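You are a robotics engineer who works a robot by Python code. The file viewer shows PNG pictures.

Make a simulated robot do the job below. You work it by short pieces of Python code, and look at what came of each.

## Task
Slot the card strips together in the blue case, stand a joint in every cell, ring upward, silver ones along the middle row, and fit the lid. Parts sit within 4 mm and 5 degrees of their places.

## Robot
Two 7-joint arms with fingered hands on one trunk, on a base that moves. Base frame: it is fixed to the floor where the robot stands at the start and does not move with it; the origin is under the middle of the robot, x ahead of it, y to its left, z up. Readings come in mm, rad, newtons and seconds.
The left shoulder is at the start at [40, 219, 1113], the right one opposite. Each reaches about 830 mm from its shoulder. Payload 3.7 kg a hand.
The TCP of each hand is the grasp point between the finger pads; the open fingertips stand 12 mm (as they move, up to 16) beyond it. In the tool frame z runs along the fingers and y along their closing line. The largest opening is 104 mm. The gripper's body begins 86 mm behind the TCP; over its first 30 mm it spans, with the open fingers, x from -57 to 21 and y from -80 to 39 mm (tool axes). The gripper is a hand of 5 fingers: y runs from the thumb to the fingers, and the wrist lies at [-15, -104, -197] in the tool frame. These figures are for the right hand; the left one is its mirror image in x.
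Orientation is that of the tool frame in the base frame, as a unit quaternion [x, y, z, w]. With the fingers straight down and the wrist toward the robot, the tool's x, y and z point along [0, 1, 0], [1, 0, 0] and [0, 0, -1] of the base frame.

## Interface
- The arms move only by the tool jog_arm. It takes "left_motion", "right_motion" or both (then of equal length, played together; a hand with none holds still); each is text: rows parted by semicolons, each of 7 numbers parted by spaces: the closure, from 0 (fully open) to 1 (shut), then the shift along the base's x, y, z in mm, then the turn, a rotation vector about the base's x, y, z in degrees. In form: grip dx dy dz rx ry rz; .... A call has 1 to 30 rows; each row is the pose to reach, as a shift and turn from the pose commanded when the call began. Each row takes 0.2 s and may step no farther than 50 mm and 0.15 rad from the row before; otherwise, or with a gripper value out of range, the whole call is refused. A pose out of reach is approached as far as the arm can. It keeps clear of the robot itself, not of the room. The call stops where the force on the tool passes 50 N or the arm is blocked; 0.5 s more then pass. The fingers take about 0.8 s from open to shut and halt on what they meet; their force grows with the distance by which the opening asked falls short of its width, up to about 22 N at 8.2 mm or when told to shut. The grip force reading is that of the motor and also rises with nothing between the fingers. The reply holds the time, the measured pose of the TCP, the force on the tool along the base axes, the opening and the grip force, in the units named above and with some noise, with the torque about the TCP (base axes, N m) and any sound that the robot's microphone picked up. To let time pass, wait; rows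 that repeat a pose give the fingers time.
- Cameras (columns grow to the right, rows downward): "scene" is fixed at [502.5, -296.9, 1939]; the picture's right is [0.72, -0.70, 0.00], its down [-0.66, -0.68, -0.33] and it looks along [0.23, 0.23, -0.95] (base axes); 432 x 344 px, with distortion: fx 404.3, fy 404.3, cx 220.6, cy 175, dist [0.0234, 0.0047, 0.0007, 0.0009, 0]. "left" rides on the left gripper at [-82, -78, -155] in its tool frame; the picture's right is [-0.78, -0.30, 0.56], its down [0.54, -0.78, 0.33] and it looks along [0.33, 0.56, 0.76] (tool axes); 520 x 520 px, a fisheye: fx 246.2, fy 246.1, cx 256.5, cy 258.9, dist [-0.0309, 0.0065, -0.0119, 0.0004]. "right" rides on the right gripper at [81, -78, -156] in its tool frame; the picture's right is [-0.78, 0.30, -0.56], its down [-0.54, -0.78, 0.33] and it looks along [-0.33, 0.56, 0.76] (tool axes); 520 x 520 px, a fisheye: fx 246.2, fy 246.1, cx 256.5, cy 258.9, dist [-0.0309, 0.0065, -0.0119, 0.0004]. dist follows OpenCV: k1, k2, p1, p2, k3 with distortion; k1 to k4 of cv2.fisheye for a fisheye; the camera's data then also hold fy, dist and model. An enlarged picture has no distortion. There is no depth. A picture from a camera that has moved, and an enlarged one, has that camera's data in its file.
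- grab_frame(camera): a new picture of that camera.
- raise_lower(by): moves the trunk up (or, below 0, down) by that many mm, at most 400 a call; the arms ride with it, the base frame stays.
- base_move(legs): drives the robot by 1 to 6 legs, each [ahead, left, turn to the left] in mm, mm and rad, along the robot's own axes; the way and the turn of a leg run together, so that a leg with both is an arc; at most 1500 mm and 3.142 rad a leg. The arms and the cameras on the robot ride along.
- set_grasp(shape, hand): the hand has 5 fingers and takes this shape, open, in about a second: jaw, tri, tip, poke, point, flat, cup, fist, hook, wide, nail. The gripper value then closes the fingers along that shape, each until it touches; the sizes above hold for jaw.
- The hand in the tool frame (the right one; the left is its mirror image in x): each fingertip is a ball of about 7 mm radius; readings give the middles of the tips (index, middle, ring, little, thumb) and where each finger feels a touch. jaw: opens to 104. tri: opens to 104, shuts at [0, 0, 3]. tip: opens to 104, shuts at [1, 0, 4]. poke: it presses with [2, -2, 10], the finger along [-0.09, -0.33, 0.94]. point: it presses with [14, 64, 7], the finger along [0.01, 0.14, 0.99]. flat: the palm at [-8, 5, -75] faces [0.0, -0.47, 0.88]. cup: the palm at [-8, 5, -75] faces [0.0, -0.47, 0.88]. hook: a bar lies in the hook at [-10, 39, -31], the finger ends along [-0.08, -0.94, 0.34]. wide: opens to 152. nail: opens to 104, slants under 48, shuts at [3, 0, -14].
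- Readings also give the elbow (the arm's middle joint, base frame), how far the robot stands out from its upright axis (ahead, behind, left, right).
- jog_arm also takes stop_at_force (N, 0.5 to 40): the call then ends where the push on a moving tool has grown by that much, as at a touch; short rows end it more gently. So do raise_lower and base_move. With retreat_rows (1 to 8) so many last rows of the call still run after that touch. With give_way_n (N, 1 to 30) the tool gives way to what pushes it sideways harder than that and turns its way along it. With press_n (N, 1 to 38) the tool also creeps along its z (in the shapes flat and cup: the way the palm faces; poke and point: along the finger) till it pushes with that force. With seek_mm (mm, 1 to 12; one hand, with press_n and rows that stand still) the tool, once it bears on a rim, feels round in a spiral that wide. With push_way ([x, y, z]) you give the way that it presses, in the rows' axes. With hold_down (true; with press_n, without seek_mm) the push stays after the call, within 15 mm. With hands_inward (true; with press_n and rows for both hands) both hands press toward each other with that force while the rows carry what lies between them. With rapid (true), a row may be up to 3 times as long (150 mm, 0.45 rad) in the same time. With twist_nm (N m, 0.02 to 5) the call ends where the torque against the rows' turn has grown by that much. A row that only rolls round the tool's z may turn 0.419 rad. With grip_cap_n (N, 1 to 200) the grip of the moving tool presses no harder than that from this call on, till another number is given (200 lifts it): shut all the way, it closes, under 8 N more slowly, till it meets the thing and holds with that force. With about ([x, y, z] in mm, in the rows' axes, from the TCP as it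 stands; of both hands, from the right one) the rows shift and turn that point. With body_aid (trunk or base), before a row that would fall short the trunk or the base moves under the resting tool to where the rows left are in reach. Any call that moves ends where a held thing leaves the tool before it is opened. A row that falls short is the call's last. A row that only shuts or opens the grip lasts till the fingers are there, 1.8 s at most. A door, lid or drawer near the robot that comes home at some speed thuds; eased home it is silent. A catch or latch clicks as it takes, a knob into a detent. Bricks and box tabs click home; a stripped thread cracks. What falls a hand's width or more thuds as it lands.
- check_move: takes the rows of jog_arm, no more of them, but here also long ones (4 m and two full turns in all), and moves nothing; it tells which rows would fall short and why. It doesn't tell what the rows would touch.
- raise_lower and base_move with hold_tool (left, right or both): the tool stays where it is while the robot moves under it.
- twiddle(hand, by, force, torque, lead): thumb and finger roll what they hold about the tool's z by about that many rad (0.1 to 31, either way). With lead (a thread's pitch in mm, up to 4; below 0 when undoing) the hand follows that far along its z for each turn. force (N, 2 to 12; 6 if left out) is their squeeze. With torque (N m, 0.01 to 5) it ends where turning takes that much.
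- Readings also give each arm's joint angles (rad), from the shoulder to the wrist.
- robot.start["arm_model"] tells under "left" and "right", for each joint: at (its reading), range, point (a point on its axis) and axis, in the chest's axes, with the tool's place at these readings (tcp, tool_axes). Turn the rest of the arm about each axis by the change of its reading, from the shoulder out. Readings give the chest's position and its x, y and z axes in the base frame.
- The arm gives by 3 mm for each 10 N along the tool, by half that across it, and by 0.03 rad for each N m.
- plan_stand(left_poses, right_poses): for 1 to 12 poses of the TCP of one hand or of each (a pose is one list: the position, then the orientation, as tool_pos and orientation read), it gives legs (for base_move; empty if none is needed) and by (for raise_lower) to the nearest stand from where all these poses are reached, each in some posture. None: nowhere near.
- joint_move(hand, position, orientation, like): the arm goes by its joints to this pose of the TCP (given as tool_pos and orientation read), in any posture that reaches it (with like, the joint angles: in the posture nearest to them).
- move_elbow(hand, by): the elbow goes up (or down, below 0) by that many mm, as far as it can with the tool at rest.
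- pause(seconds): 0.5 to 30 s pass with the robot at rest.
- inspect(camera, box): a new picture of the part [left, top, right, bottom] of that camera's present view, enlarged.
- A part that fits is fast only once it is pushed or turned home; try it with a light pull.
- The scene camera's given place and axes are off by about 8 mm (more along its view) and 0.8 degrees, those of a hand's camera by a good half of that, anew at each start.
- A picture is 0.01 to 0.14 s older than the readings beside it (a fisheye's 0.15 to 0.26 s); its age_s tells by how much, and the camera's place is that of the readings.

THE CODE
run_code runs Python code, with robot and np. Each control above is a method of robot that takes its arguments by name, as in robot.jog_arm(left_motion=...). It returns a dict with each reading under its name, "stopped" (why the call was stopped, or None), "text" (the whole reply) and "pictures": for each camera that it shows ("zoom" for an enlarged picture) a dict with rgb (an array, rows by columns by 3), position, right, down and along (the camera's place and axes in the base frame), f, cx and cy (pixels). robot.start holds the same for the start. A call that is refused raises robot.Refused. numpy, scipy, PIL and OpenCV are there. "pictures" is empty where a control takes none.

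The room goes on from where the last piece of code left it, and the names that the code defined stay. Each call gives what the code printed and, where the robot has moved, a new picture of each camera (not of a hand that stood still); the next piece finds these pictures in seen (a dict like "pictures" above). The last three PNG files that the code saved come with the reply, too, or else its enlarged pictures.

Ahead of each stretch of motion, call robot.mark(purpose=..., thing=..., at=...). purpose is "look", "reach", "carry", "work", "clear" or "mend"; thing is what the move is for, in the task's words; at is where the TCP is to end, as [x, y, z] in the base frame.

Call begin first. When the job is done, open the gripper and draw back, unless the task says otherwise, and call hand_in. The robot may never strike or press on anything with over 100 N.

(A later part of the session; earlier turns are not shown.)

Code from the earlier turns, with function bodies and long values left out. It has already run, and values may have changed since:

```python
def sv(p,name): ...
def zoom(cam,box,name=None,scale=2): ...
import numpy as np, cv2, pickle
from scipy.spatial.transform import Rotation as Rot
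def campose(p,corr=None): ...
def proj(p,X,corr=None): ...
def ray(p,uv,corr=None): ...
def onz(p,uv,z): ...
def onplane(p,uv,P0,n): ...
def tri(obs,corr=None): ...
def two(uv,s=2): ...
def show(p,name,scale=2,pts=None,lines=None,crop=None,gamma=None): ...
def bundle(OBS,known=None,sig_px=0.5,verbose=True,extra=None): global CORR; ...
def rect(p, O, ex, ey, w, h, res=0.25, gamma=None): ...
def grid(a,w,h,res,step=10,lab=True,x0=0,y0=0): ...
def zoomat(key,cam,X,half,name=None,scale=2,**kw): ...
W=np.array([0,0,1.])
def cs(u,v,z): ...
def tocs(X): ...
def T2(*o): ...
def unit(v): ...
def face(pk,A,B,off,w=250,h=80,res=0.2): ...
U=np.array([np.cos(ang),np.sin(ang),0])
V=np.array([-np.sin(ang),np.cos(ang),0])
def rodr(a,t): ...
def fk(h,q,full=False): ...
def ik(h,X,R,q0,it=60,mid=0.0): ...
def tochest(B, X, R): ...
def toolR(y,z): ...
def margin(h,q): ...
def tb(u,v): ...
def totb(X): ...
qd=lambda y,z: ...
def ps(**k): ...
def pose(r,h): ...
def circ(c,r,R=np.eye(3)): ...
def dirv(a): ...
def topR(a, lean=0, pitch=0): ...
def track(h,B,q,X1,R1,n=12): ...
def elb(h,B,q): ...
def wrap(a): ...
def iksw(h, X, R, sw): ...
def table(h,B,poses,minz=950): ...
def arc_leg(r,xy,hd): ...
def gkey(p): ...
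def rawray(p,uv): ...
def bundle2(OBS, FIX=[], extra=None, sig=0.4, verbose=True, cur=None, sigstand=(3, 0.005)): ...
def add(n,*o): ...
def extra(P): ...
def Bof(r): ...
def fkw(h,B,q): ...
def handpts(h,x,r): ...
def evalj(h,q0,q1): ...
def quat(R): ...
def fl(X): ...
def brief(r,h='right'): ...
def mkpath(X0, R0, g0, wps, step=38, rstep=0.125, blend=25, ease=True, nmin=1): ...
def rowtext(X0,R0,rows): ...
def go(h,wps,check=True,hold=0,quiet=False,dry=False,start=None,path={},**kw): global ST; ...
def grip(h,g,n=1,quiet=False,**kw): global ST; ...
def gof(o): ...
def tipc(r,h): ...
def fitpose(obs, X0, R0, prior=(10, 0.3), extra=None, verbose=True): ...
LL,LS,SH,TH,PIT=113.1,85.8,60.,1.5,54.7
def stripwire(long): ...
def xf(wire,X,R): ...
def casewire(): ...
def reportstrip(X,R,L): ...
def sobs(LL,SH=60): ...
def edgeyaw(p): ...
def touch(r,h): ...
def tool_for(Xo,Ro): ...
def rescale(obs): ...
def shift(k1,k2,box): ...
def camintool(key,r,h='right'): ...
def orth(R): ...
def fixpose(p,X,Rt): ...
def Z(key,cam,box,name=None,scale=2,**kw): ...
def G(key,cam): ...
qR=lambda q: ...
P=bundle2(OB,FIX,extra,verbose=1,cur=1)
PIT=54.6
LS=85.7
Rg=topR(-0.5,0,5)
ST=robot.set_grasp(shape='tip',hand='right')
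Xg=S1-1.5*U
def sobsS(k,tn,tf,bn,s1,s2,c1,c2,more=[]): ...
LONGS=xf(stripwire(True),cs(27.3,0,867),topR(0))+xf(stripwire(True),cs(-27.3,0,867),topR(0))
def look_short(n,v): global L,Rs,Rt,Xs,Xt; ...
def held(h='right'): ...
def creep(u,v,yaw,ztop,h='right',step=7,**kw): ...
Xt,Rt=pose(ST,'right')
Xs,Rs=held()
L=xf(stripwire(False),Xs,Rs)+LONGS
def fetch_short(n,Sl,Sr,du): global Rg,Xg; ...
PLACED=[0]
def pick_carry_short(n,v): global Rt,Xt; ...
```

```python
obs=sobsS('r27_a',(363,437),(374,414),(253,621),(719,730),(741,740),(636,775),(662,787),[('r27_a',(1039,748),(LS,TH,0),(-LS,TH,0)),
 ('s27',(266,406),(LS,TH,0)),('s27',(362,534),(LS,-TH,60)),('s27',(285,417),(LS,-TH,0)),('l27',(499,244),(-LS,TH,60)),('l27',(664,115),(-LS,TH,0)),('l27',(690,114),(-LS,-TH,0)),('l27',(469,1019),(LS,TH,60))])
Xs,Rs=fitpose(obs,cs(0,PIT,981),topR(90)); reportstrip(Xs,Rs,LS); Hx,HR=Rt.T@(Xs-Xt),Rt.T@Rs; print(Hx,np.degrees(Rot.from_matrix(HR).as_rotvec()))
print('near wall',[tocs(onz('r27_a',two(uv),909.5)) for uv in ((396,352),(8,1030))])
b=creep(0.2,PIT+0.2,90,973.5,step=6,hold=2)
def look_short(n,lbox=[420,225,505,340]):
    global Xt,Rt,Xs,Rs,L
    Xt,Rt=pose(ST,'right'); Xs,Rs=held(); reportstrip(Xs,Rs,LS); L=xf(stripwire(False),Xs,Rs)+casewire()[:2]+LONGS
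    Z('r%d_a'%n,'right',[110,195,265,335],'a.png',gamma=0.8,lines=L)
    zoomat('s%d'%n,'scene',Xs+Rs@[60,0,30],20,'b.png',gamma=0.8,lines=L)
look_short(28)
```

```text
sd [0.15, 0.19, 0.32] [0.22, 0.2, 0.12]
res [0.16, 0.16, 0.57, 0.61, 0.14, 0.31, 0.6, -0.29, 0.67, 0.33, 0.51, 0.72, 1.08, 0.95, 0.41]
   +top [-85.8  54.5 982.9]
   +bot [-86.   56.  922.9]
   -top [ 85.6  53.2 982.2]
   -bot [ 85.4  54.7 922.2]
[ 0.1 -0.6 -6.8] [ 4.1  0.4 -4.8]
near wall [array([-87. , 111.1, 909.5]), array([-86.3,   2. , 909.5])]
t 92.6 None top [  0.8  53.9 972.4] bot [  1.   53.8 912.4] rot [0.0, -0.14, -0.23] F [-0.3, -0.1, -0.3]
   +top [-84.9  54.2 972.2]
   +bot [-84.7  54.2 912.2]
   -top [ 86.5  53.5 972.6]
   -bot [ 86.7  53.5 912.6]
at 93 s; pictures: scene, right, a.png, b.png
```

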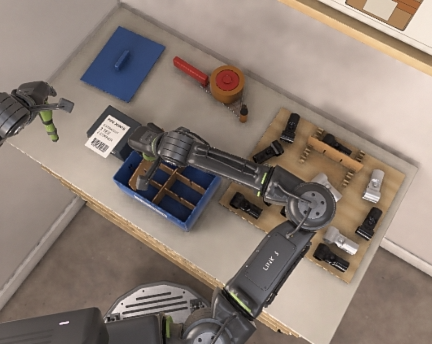

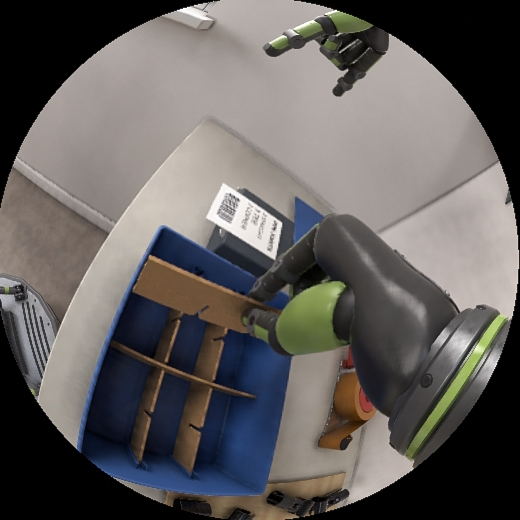

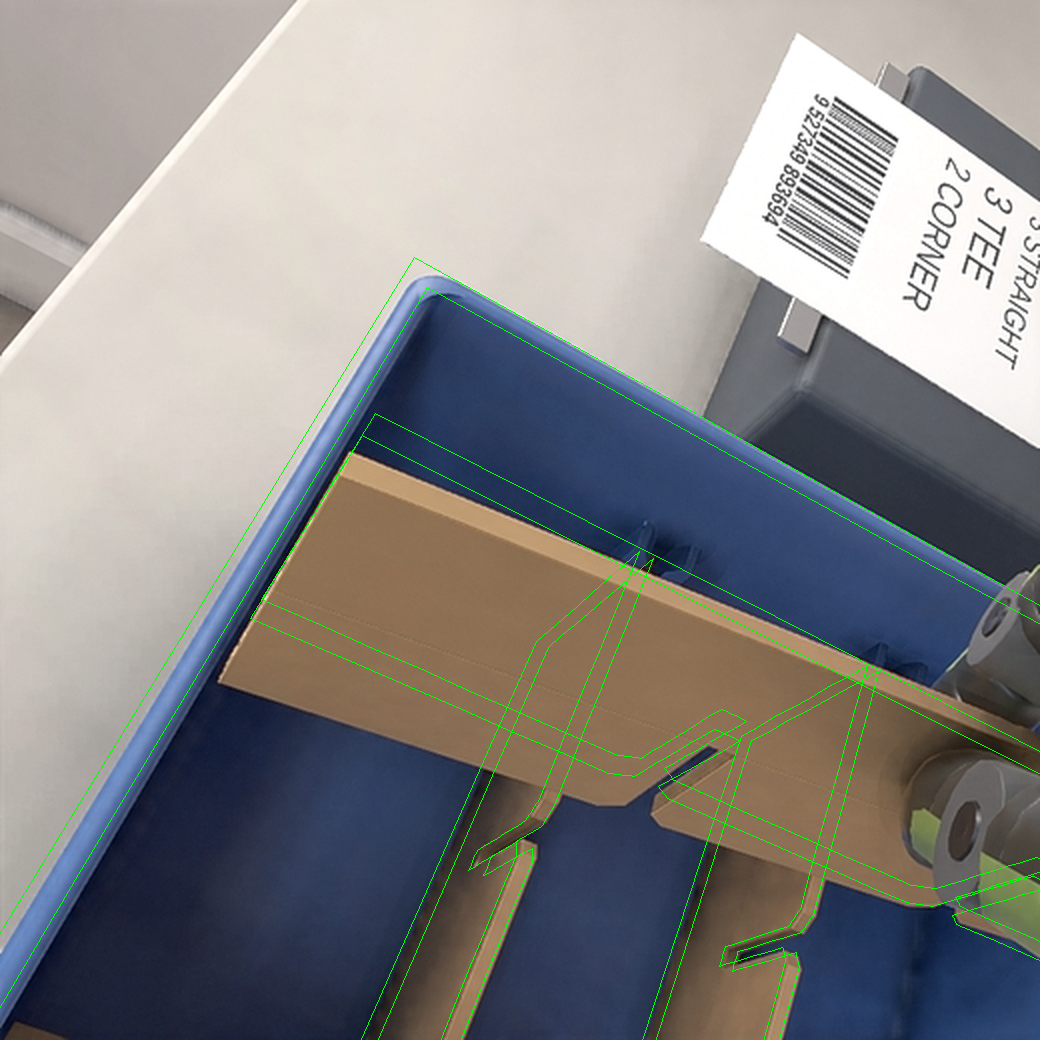

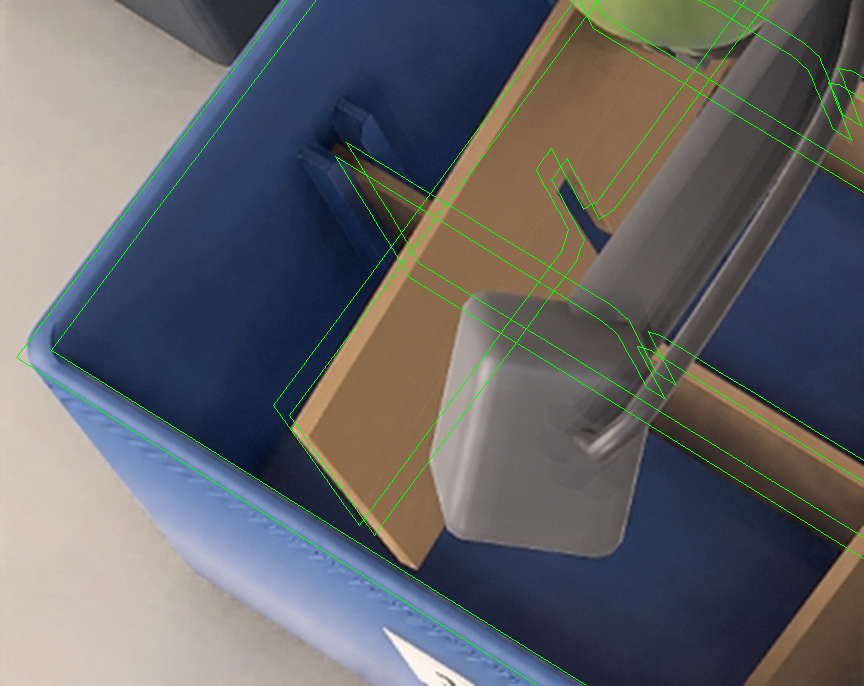

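```python
print(ST['right_fingertips'],touch(ST,'right'))
ST=robot.pause(seconds=0.5); print(ST['right_fingertips'],touch(ST,'right'),ST['right_mean force'])
Xt,Rt=pose(ST,'right')
Z('r29_a','right',[110,195,265,335],'a.png',gamma=0.8)
zoomat('s29','scene',cs(-60,PIT,940),20,'b.png',gamma=0.8)
Z('l29','left',[420,225,505,340],'c.png',gamma=0.8)
```

```text
[[2.4, 5.3, 4.1], [-9.3, -1.9, -57.9], [-24.8, -5.0, -65.2], [-37.0, -5.2, -70.2], [0.1, -6.5, 2.7]] right_touch: [[1.4, 0.7, 4.5], -, -, -, [0.5, -1.6, 2.6]]
[[2.4, 5.3, 4.1], [-9.3, -1.9, -57.9], [-24.8, -5.0, -65.2], [-37.0, -5.2, -70.2], [0.1, -6.5, 2.7]] right_touch: [[1.7, 1.6, 3.8], -, -, -, [1.4, -2.4, 3.5]] [0.27, 0.25, 0.03]
at 93 s; pictures: scene, a.png, b.png, c.png
```

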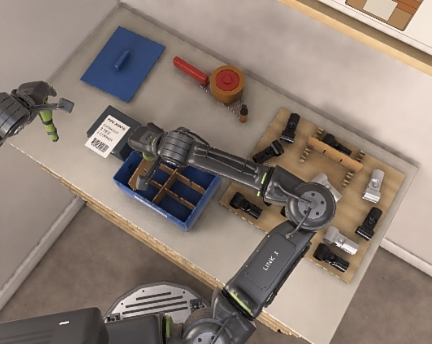

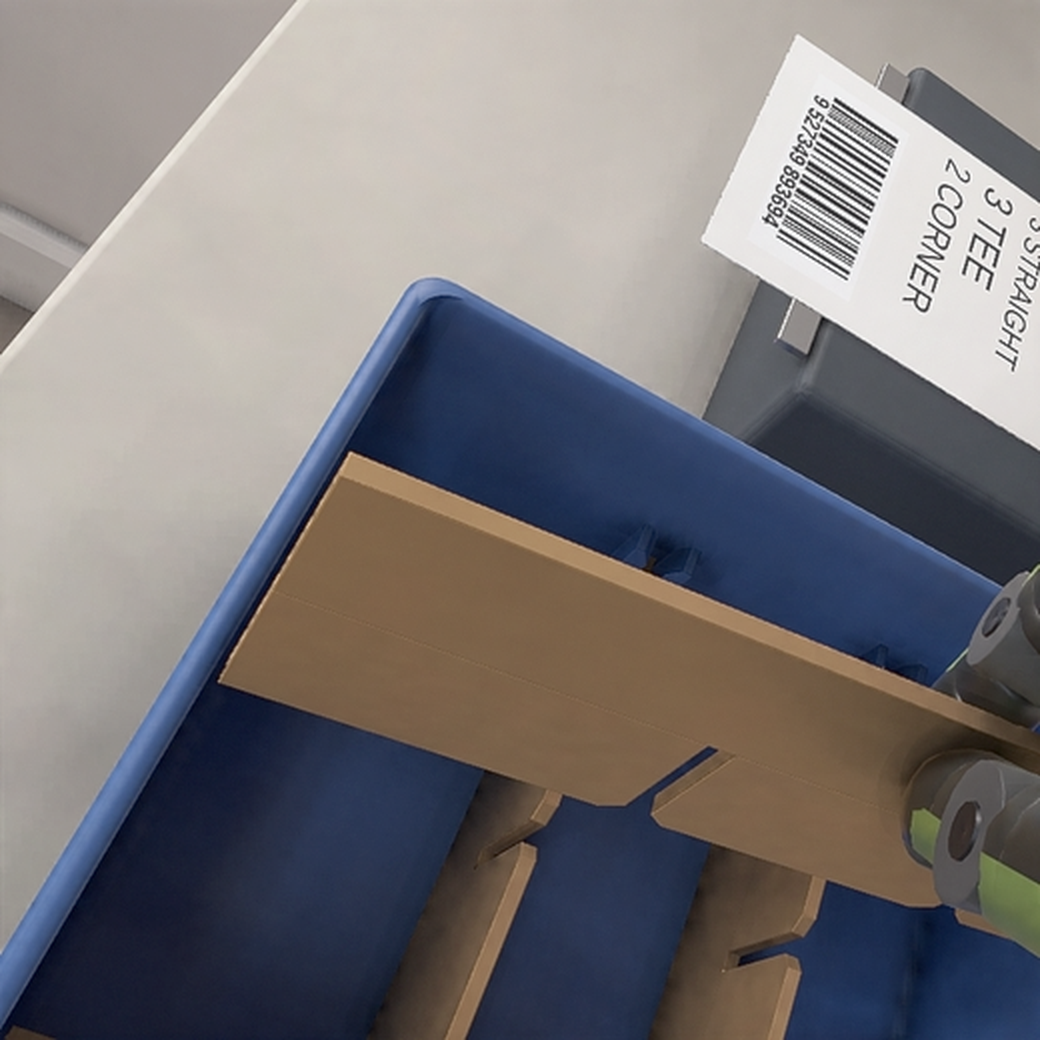

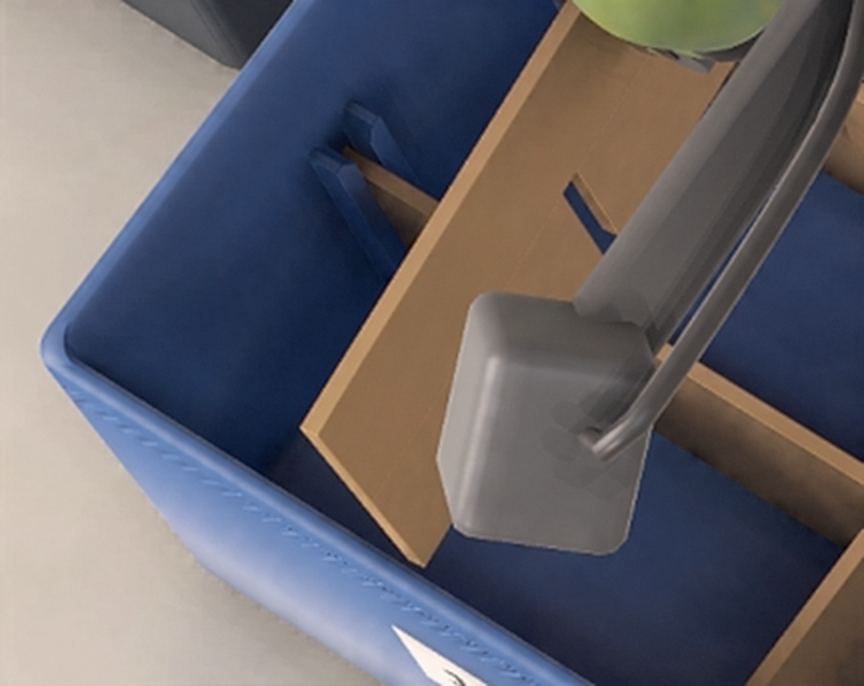

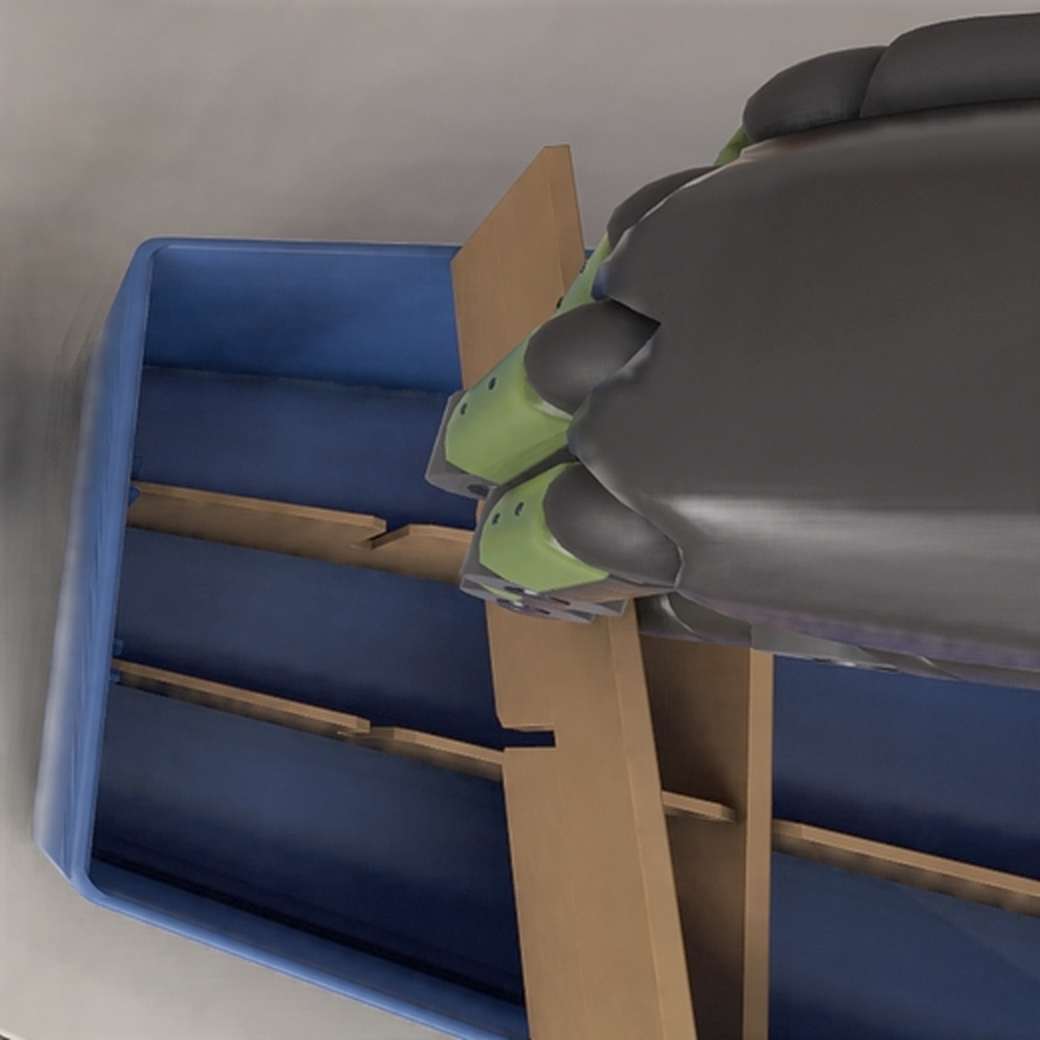

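```python
obs=sobsS('r29_a',(340,475),(351,453),(218,681),(711,746),(734,756),(626,805),(651,815),[('r29_a',(1039,741),(LS,TH,0),(-LS,TH,0)),
 ('s29',(300,427),(LS,TH,0)),('s29',(424,569),(LS,-TH,60)),('s29',(318,437),(LS,-TH,0)),('l29',(451,261),(-LS,TH,60)),('l29',(546,146),(-LS,TH,0)),('l29',(568,145),(-LS,-TH,0))])
Xs,Rs=fitpose(obs,cs(0,PIT,972),topR(93)); reportstrip(Xs,Rs,LS); Hx,HR=Rt.T@(Xs-Xt),Rt.T@Rs; print(Hx,np.degrees(Rot.from_matrix(HR).as_rotvec()))
print('near wall',[tocs(onz('r29_a',two(uv),909.5)) for uv in ((414,322),(8,1022))])
b=creep(0.4,PIT+0.2,90,974,step=6,hold=3)
look_short(30)
```

```text
sd [0.16, 0.27, 0.6] [0.22, 0.29, 0.19]
res [0.14, 0.14, 0.33, 0.79, 0.35, 0.68, 0.78, 0.15, 1.53, 1.53, 1.52, 0.97, 1.16, 1.31]
   +top [-84.7  50.  970.7]
   +bot [-84.6  45.6 910.9]
   -top [ 86.2  62.6 970.2]
   -bot [ 86.4  58.1 910.4]
[ 0.4  1.5 -4.8] [ 8.3  0.5 -9.2]
near wall [array([-85.9, 108.3, 909.5]), array([-85.2,  -0.1, 909.5])]
t 95.2 None top [  0.1  55.7 973.4] bot [  0.3  55.4 913.4] rot [-0.26, -0.22, 0.31] F [0.5, 0.1, 0.1]
   +top [-85.6  55.3 973.2]
   +bot [-85.4  55.  913.2]
   -top [ 85.8  56.2 973.6]
   -bot [ 86.   55.9 913.6]
at 95 s; pictures: scene, right, a.png, b.png
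```

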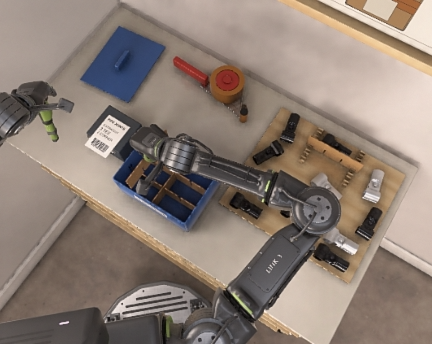

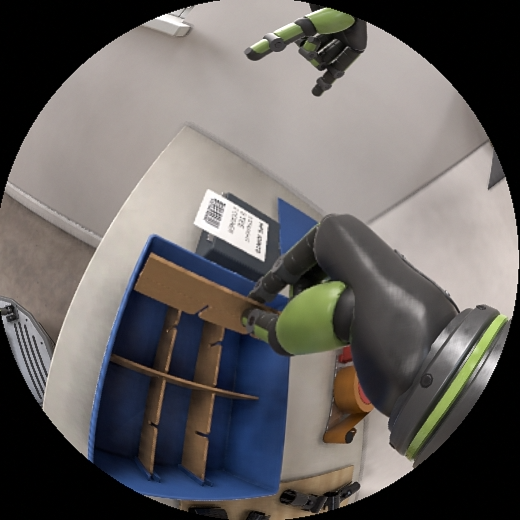

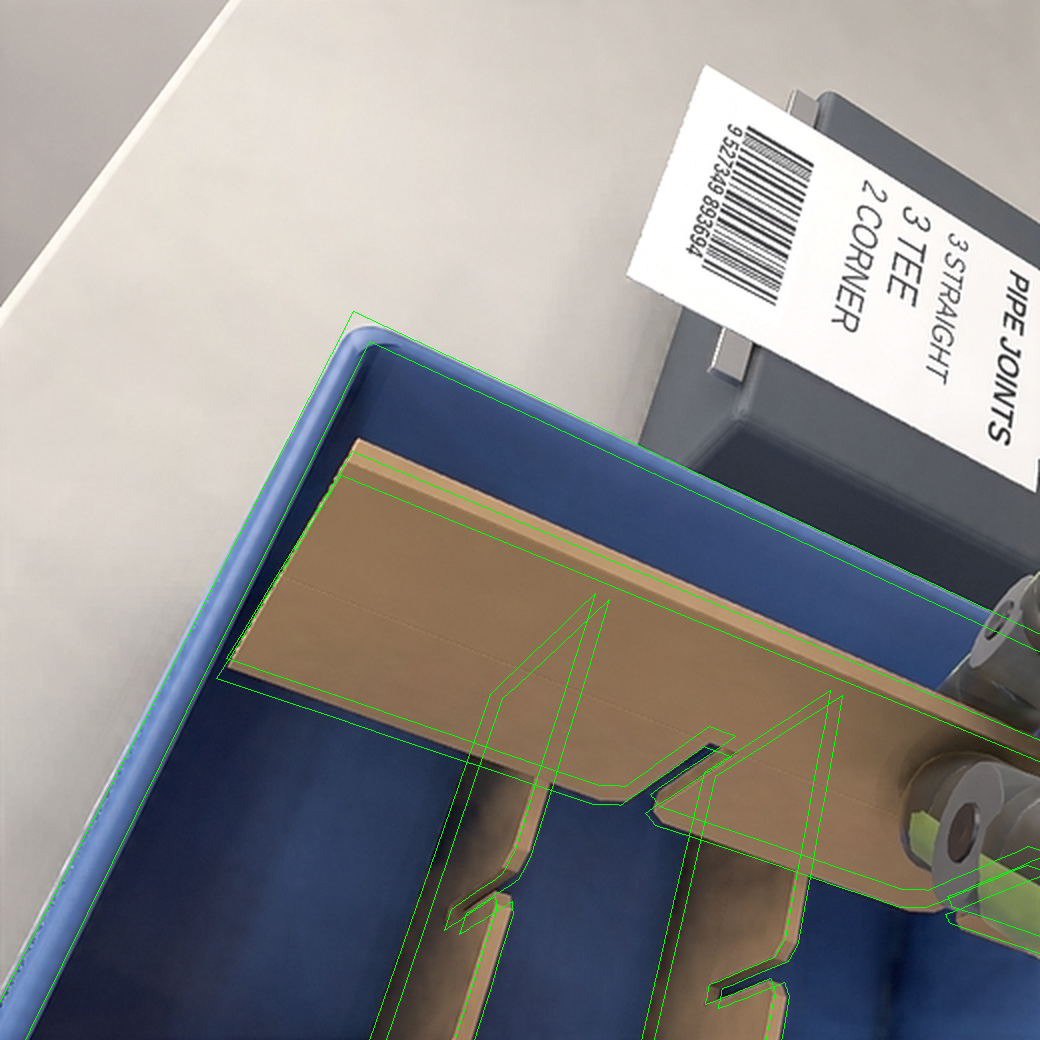

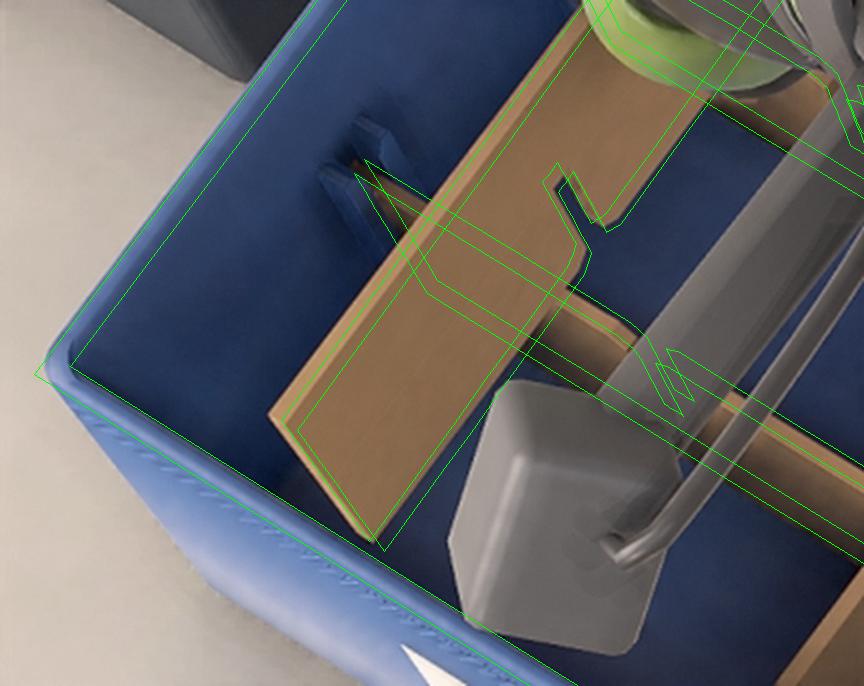

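```python
b=creep(0.0,PIT-0.5,91.2,961,step=5,hold=2)
look_short(31)
```

```text
t 96.5 None top [ -0.8  53.6 962.2] bot [ -0.9  53.8 902.2] rot [0.19, 0.19, 0.06] F [0.3, -0.1, -0.6]
   +top [-86.5  51.7 962.4]
   +bot [-86.6  51.9 902.4]
   -top [ 84.9  55.4 962. ]
   -bot [ 84.7  55.7 902. ]
at 97 s; pictures: scene, right, a.png, b.png
```

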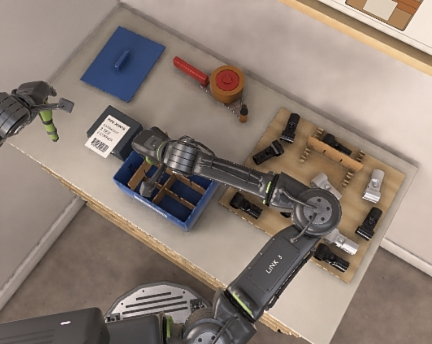

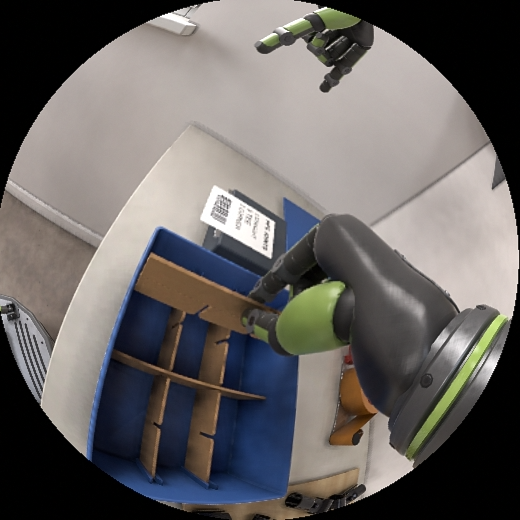

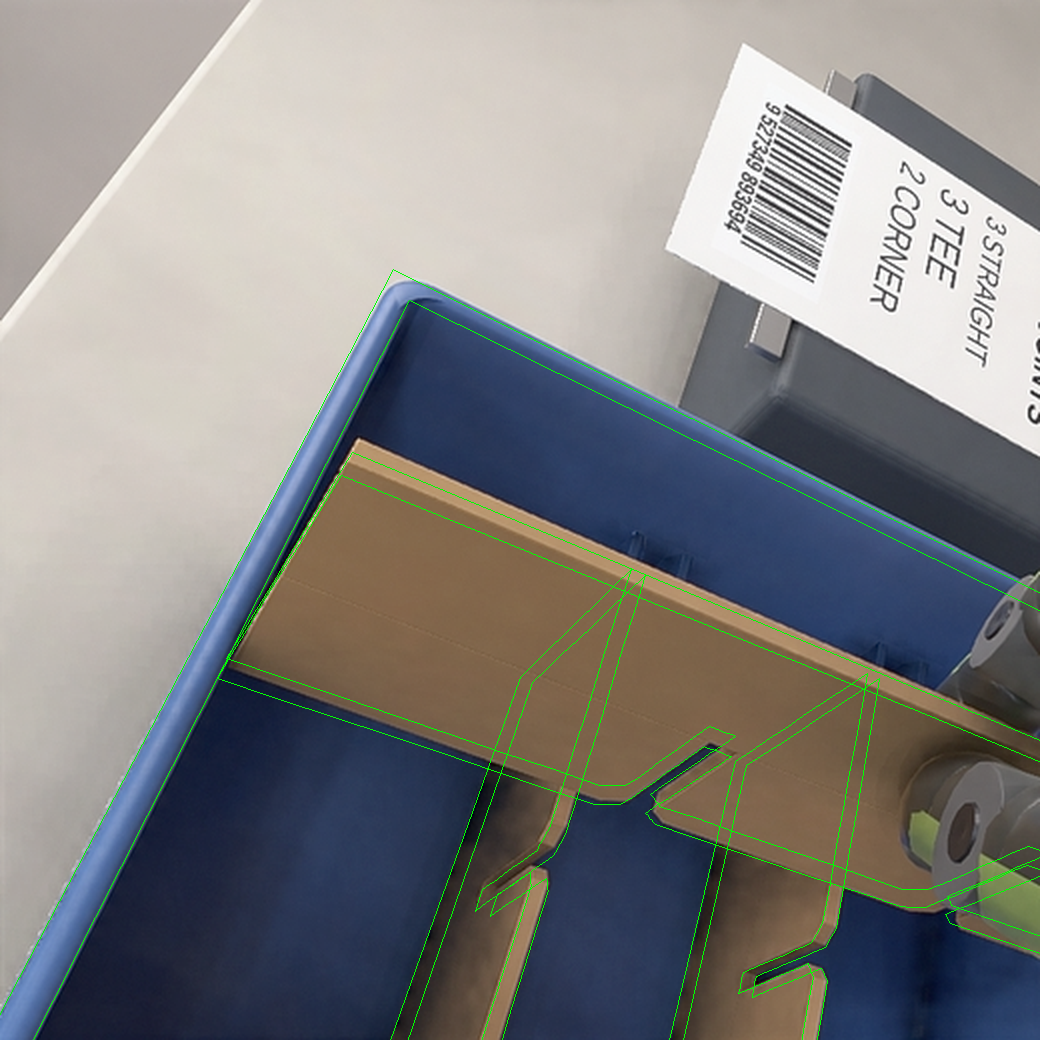

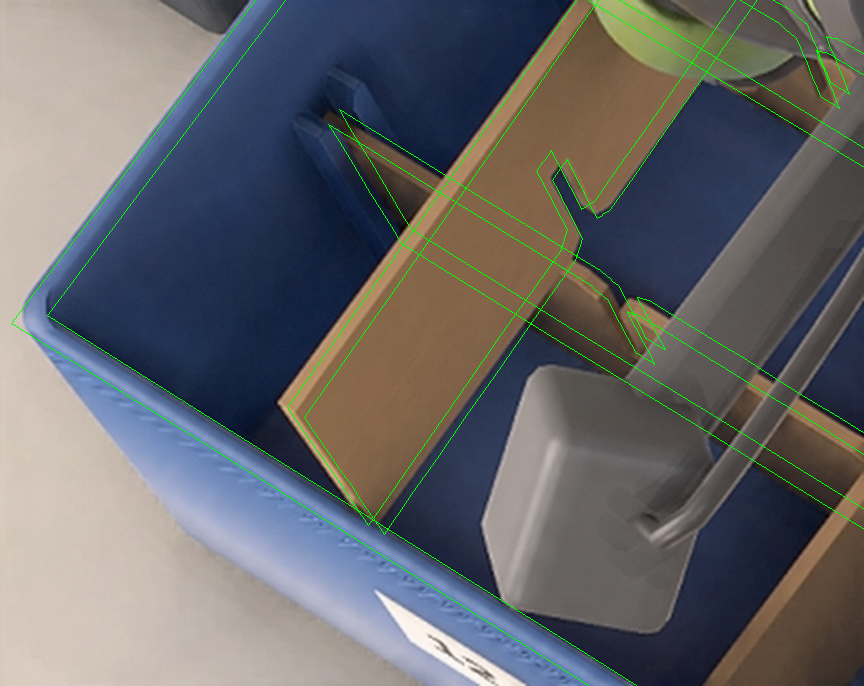

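```python
b=creep(-0.1,PIT-0.3,91.2,865,step=8,hold=2,stop_at_force=3)
Z('r32_b','right',[110,195,285,355],'a.png',gamma=0.7,lines=xf(stripwire(False),cs(0,PIT,867),topR(90))+LONGS)
print(ST['right_mean force'] if 'right_mean force' in ST else None)
```

```text
t 101.3 None top [  0.1  54.3 865.3] bot [ -0.   54.5 805.3] rot [0.19, 0.19, 0.06] F [0.1, 0.4, -0.1]
[-0.18, 0.34, -0.09]
at 101 s; pictures: scene, right, a.png
```

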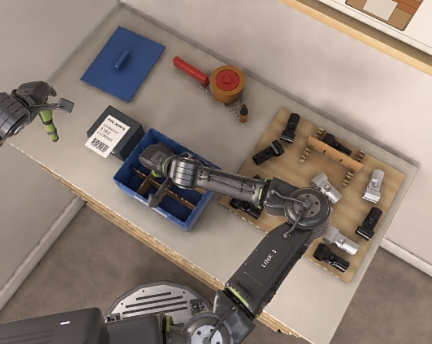

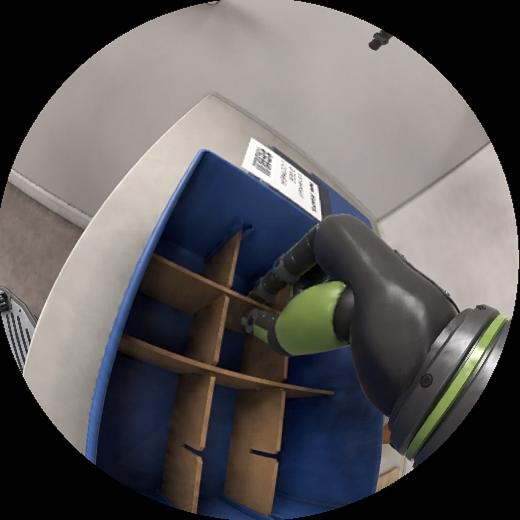

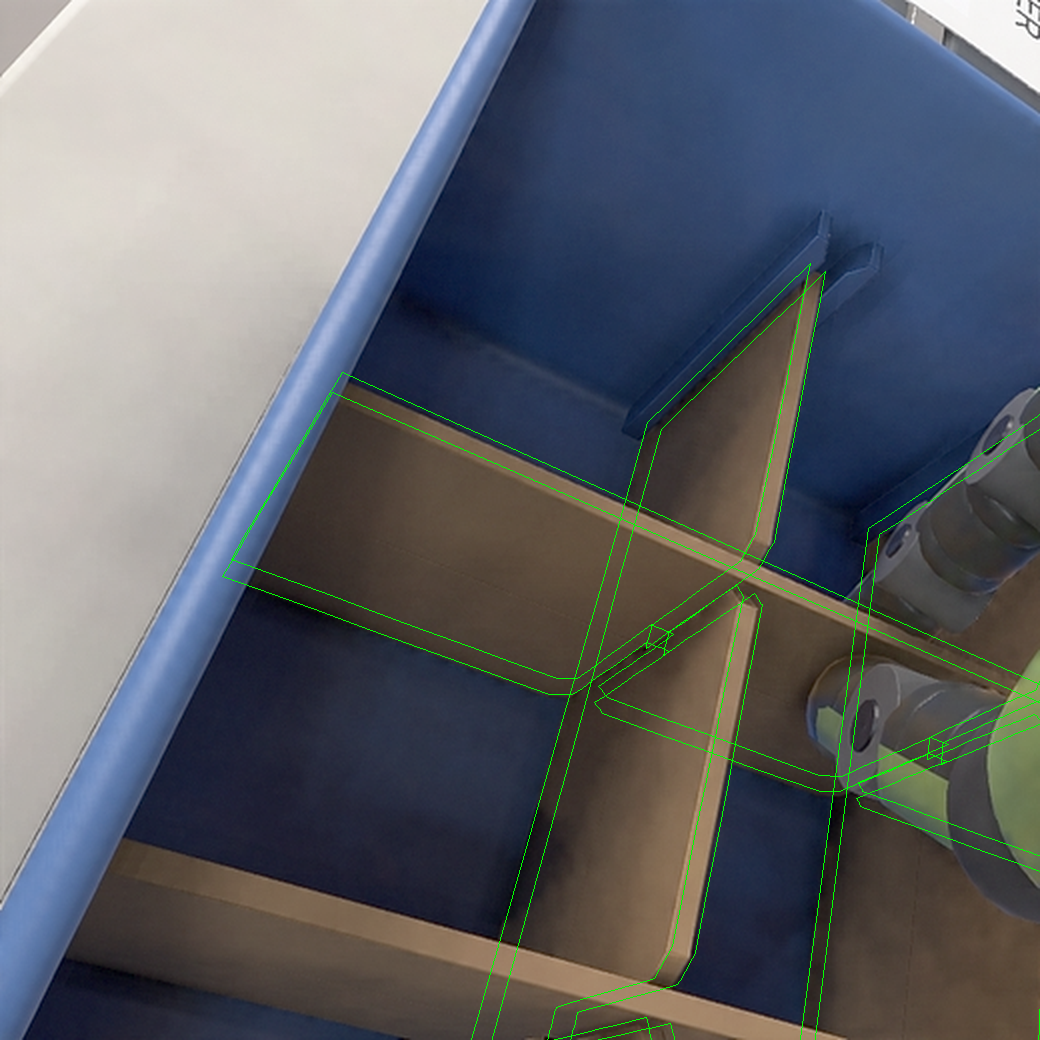

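```python
PLACED=[0,PIT]
fetch_short(33,P['S3_l'],P['S3_r'],0.5)
```

```text
t 106.9 stopped None | tcp uvz [ 973.  -454.3  893.7] case [ 325.8 -358. ] yaw -0.7 z-axis [0.082, -0.005, -0.997] | F [0.0, -0.4, 0.7] M [-0.04, 0.02, 0.03] open 15.8 gf 0.1
   q [1.66, 1.52, -1.77, 1.44, 1.05, -0.92, 0.86] elbow [ 604. -621. 1111.] chest z 1113.4 tips [[0.8, 14.7, 4.0], [-8.2, -3.9, -47.1], [-25.1, -6.9, -55.7], [-36.5, -9.1, -61.7], [-0.1, -16.2, 3.2]]
   > left_mean force: [-0.13, -0.49, -0.02]
   > right_mean force: [0.63, 0.36, -0.18]
   > right joints allow a turn about the tool's z of: [1.745, -1.396]
   err [ 0.6 -0.6  1.2] [-0.28, 0.24, -0.12] rows 21
at 107 s; pictures: scene, right, a.png, b.png
```

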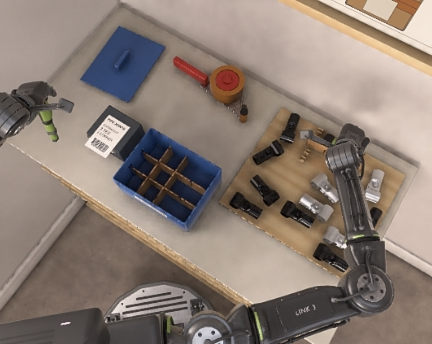

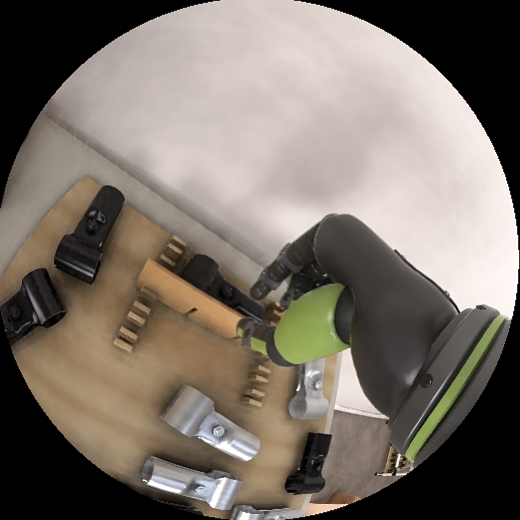

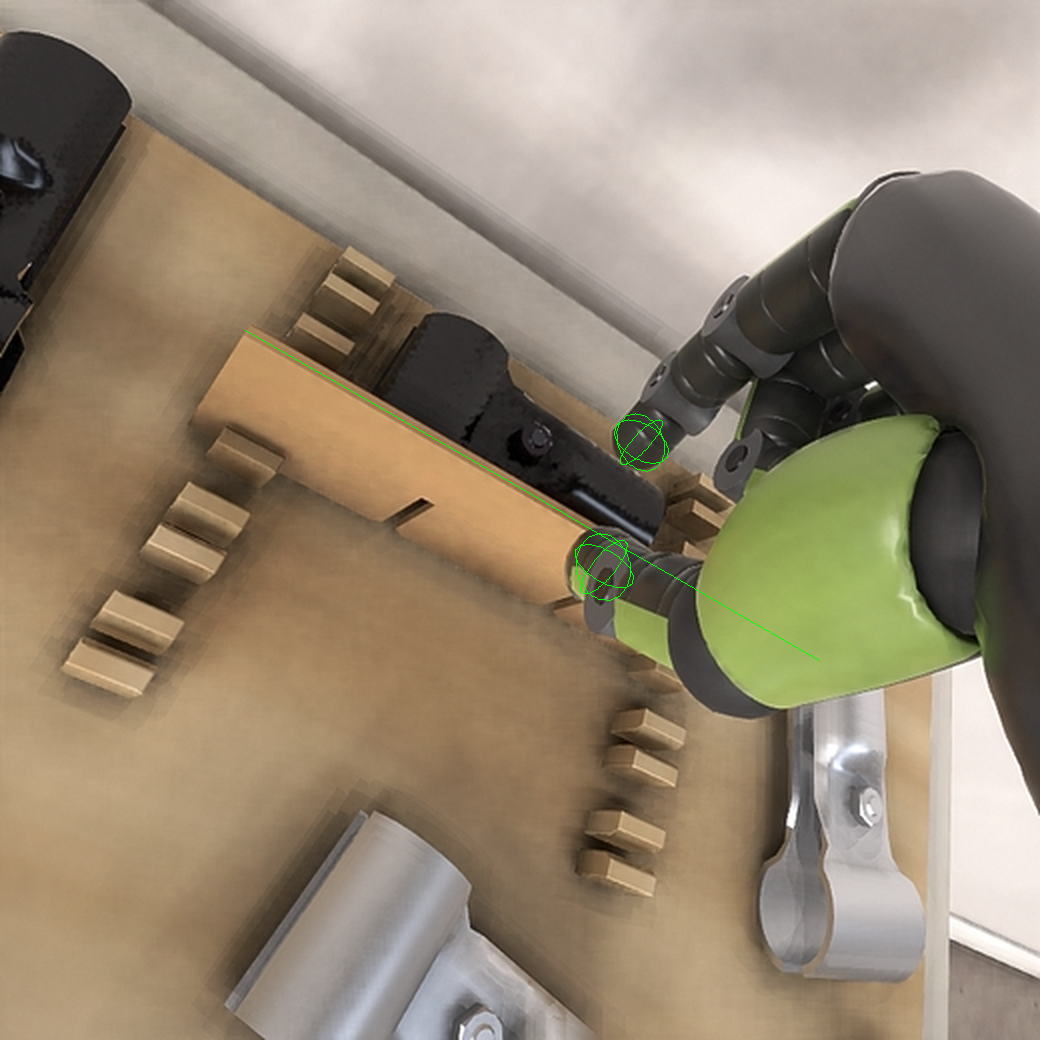

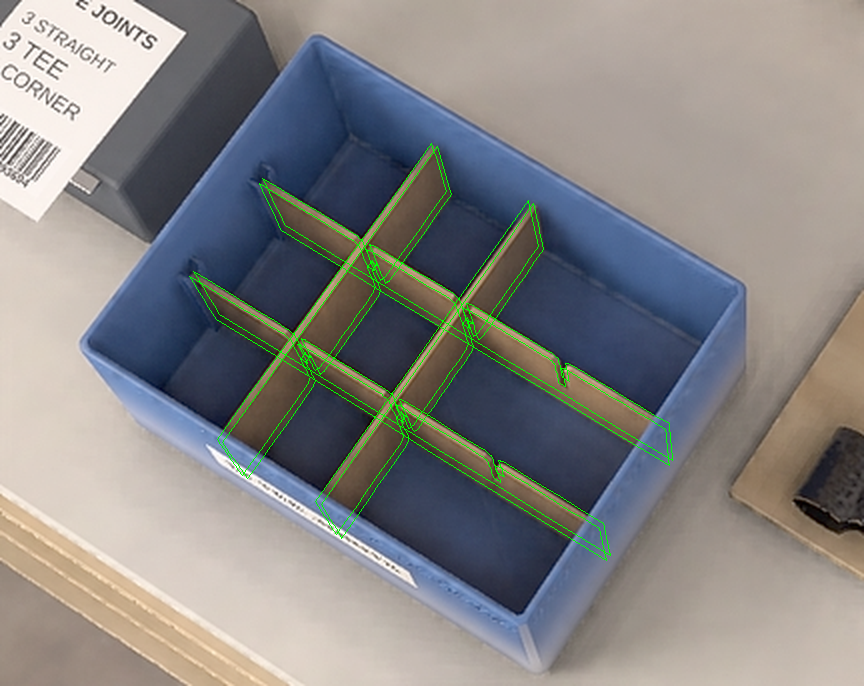

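```python
pick_carry_short(34,-PIT)
Z('l34','left',[450,235,519,340],'c.png',gamma=0.8)
```

```text
t 109.1 stopped None | tcp uvz [ 973.3 -453.8  860.7] case [ 326.1 -357.5] yaw -0.7 z-axis [0.089, -0.004, -0.996] | F [-0.5, -0.1, 0.4] M [0.03, 0.0, -0.01] open 0.1 gf 6.9
   q [1.6, 1.51, -1.8, 1.42, 1.02, -0.83, 0.93] elbow [ 608. -619. 1110.] chest z 1113.4 tips [[1.7, 4.3, 4.3], [-8.3, -4.6, -49.8], [-24.9, -7.0, -57.3], [-35.6, -7.7, -62.9], [-0.3, -10.1, 2.8]]
   > left_mean force: [0.0, -0.28, 0.04]
   > right_mean force: [0.2, -0.17, -0.03]
   > right_touch: [[2.3, -1.1, 4.4], -, -, -, [-0.3, -4.7, 2.6]]
   > right joints allow a turn about the tool's z of: [1.745, -1.396]
t 113.2 stopped None | tcp uvz [ 647.4 -149.   975.9] case [  0.2 -52.8] yaw 85.0 z-axis [0.002, 0.097, -0.995] | F [-0.2, 0.4, 0.3] M [0.0, -0.01, 0.01] open 0.1 gf 6.7
   q [1.78, 1.29, -1.62, 2.18, 1.59, -0.92, 0.17] elbow [ 643. -565. 1138.] chest z 1112.3 tips [[1.7, 4.3, 4.3], [-7.9, -1.8, -59.0], [-25.4, -5.6, -65.4], [-37.1, -5.5, -71.1], [0.6, -8.3, 3.4]]
   > left_mean force: [-0.09, -0.07, -0.25]
   > right_mean force: [0.02, -0.02, 0.18]
   > right_touch: [[0.8, -1.4, 3.8], -, -, -, [1.7, -3.9, 3.4]]
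   > right joints allow a turn about the tool's z of: [2.967, -3.316]
   err [-0.3  1.8 -0.1] [-0.01, 0.38, -0.01] rows 20
at 113 s; pictures: scene, right, a.png, b.png, c.png
```

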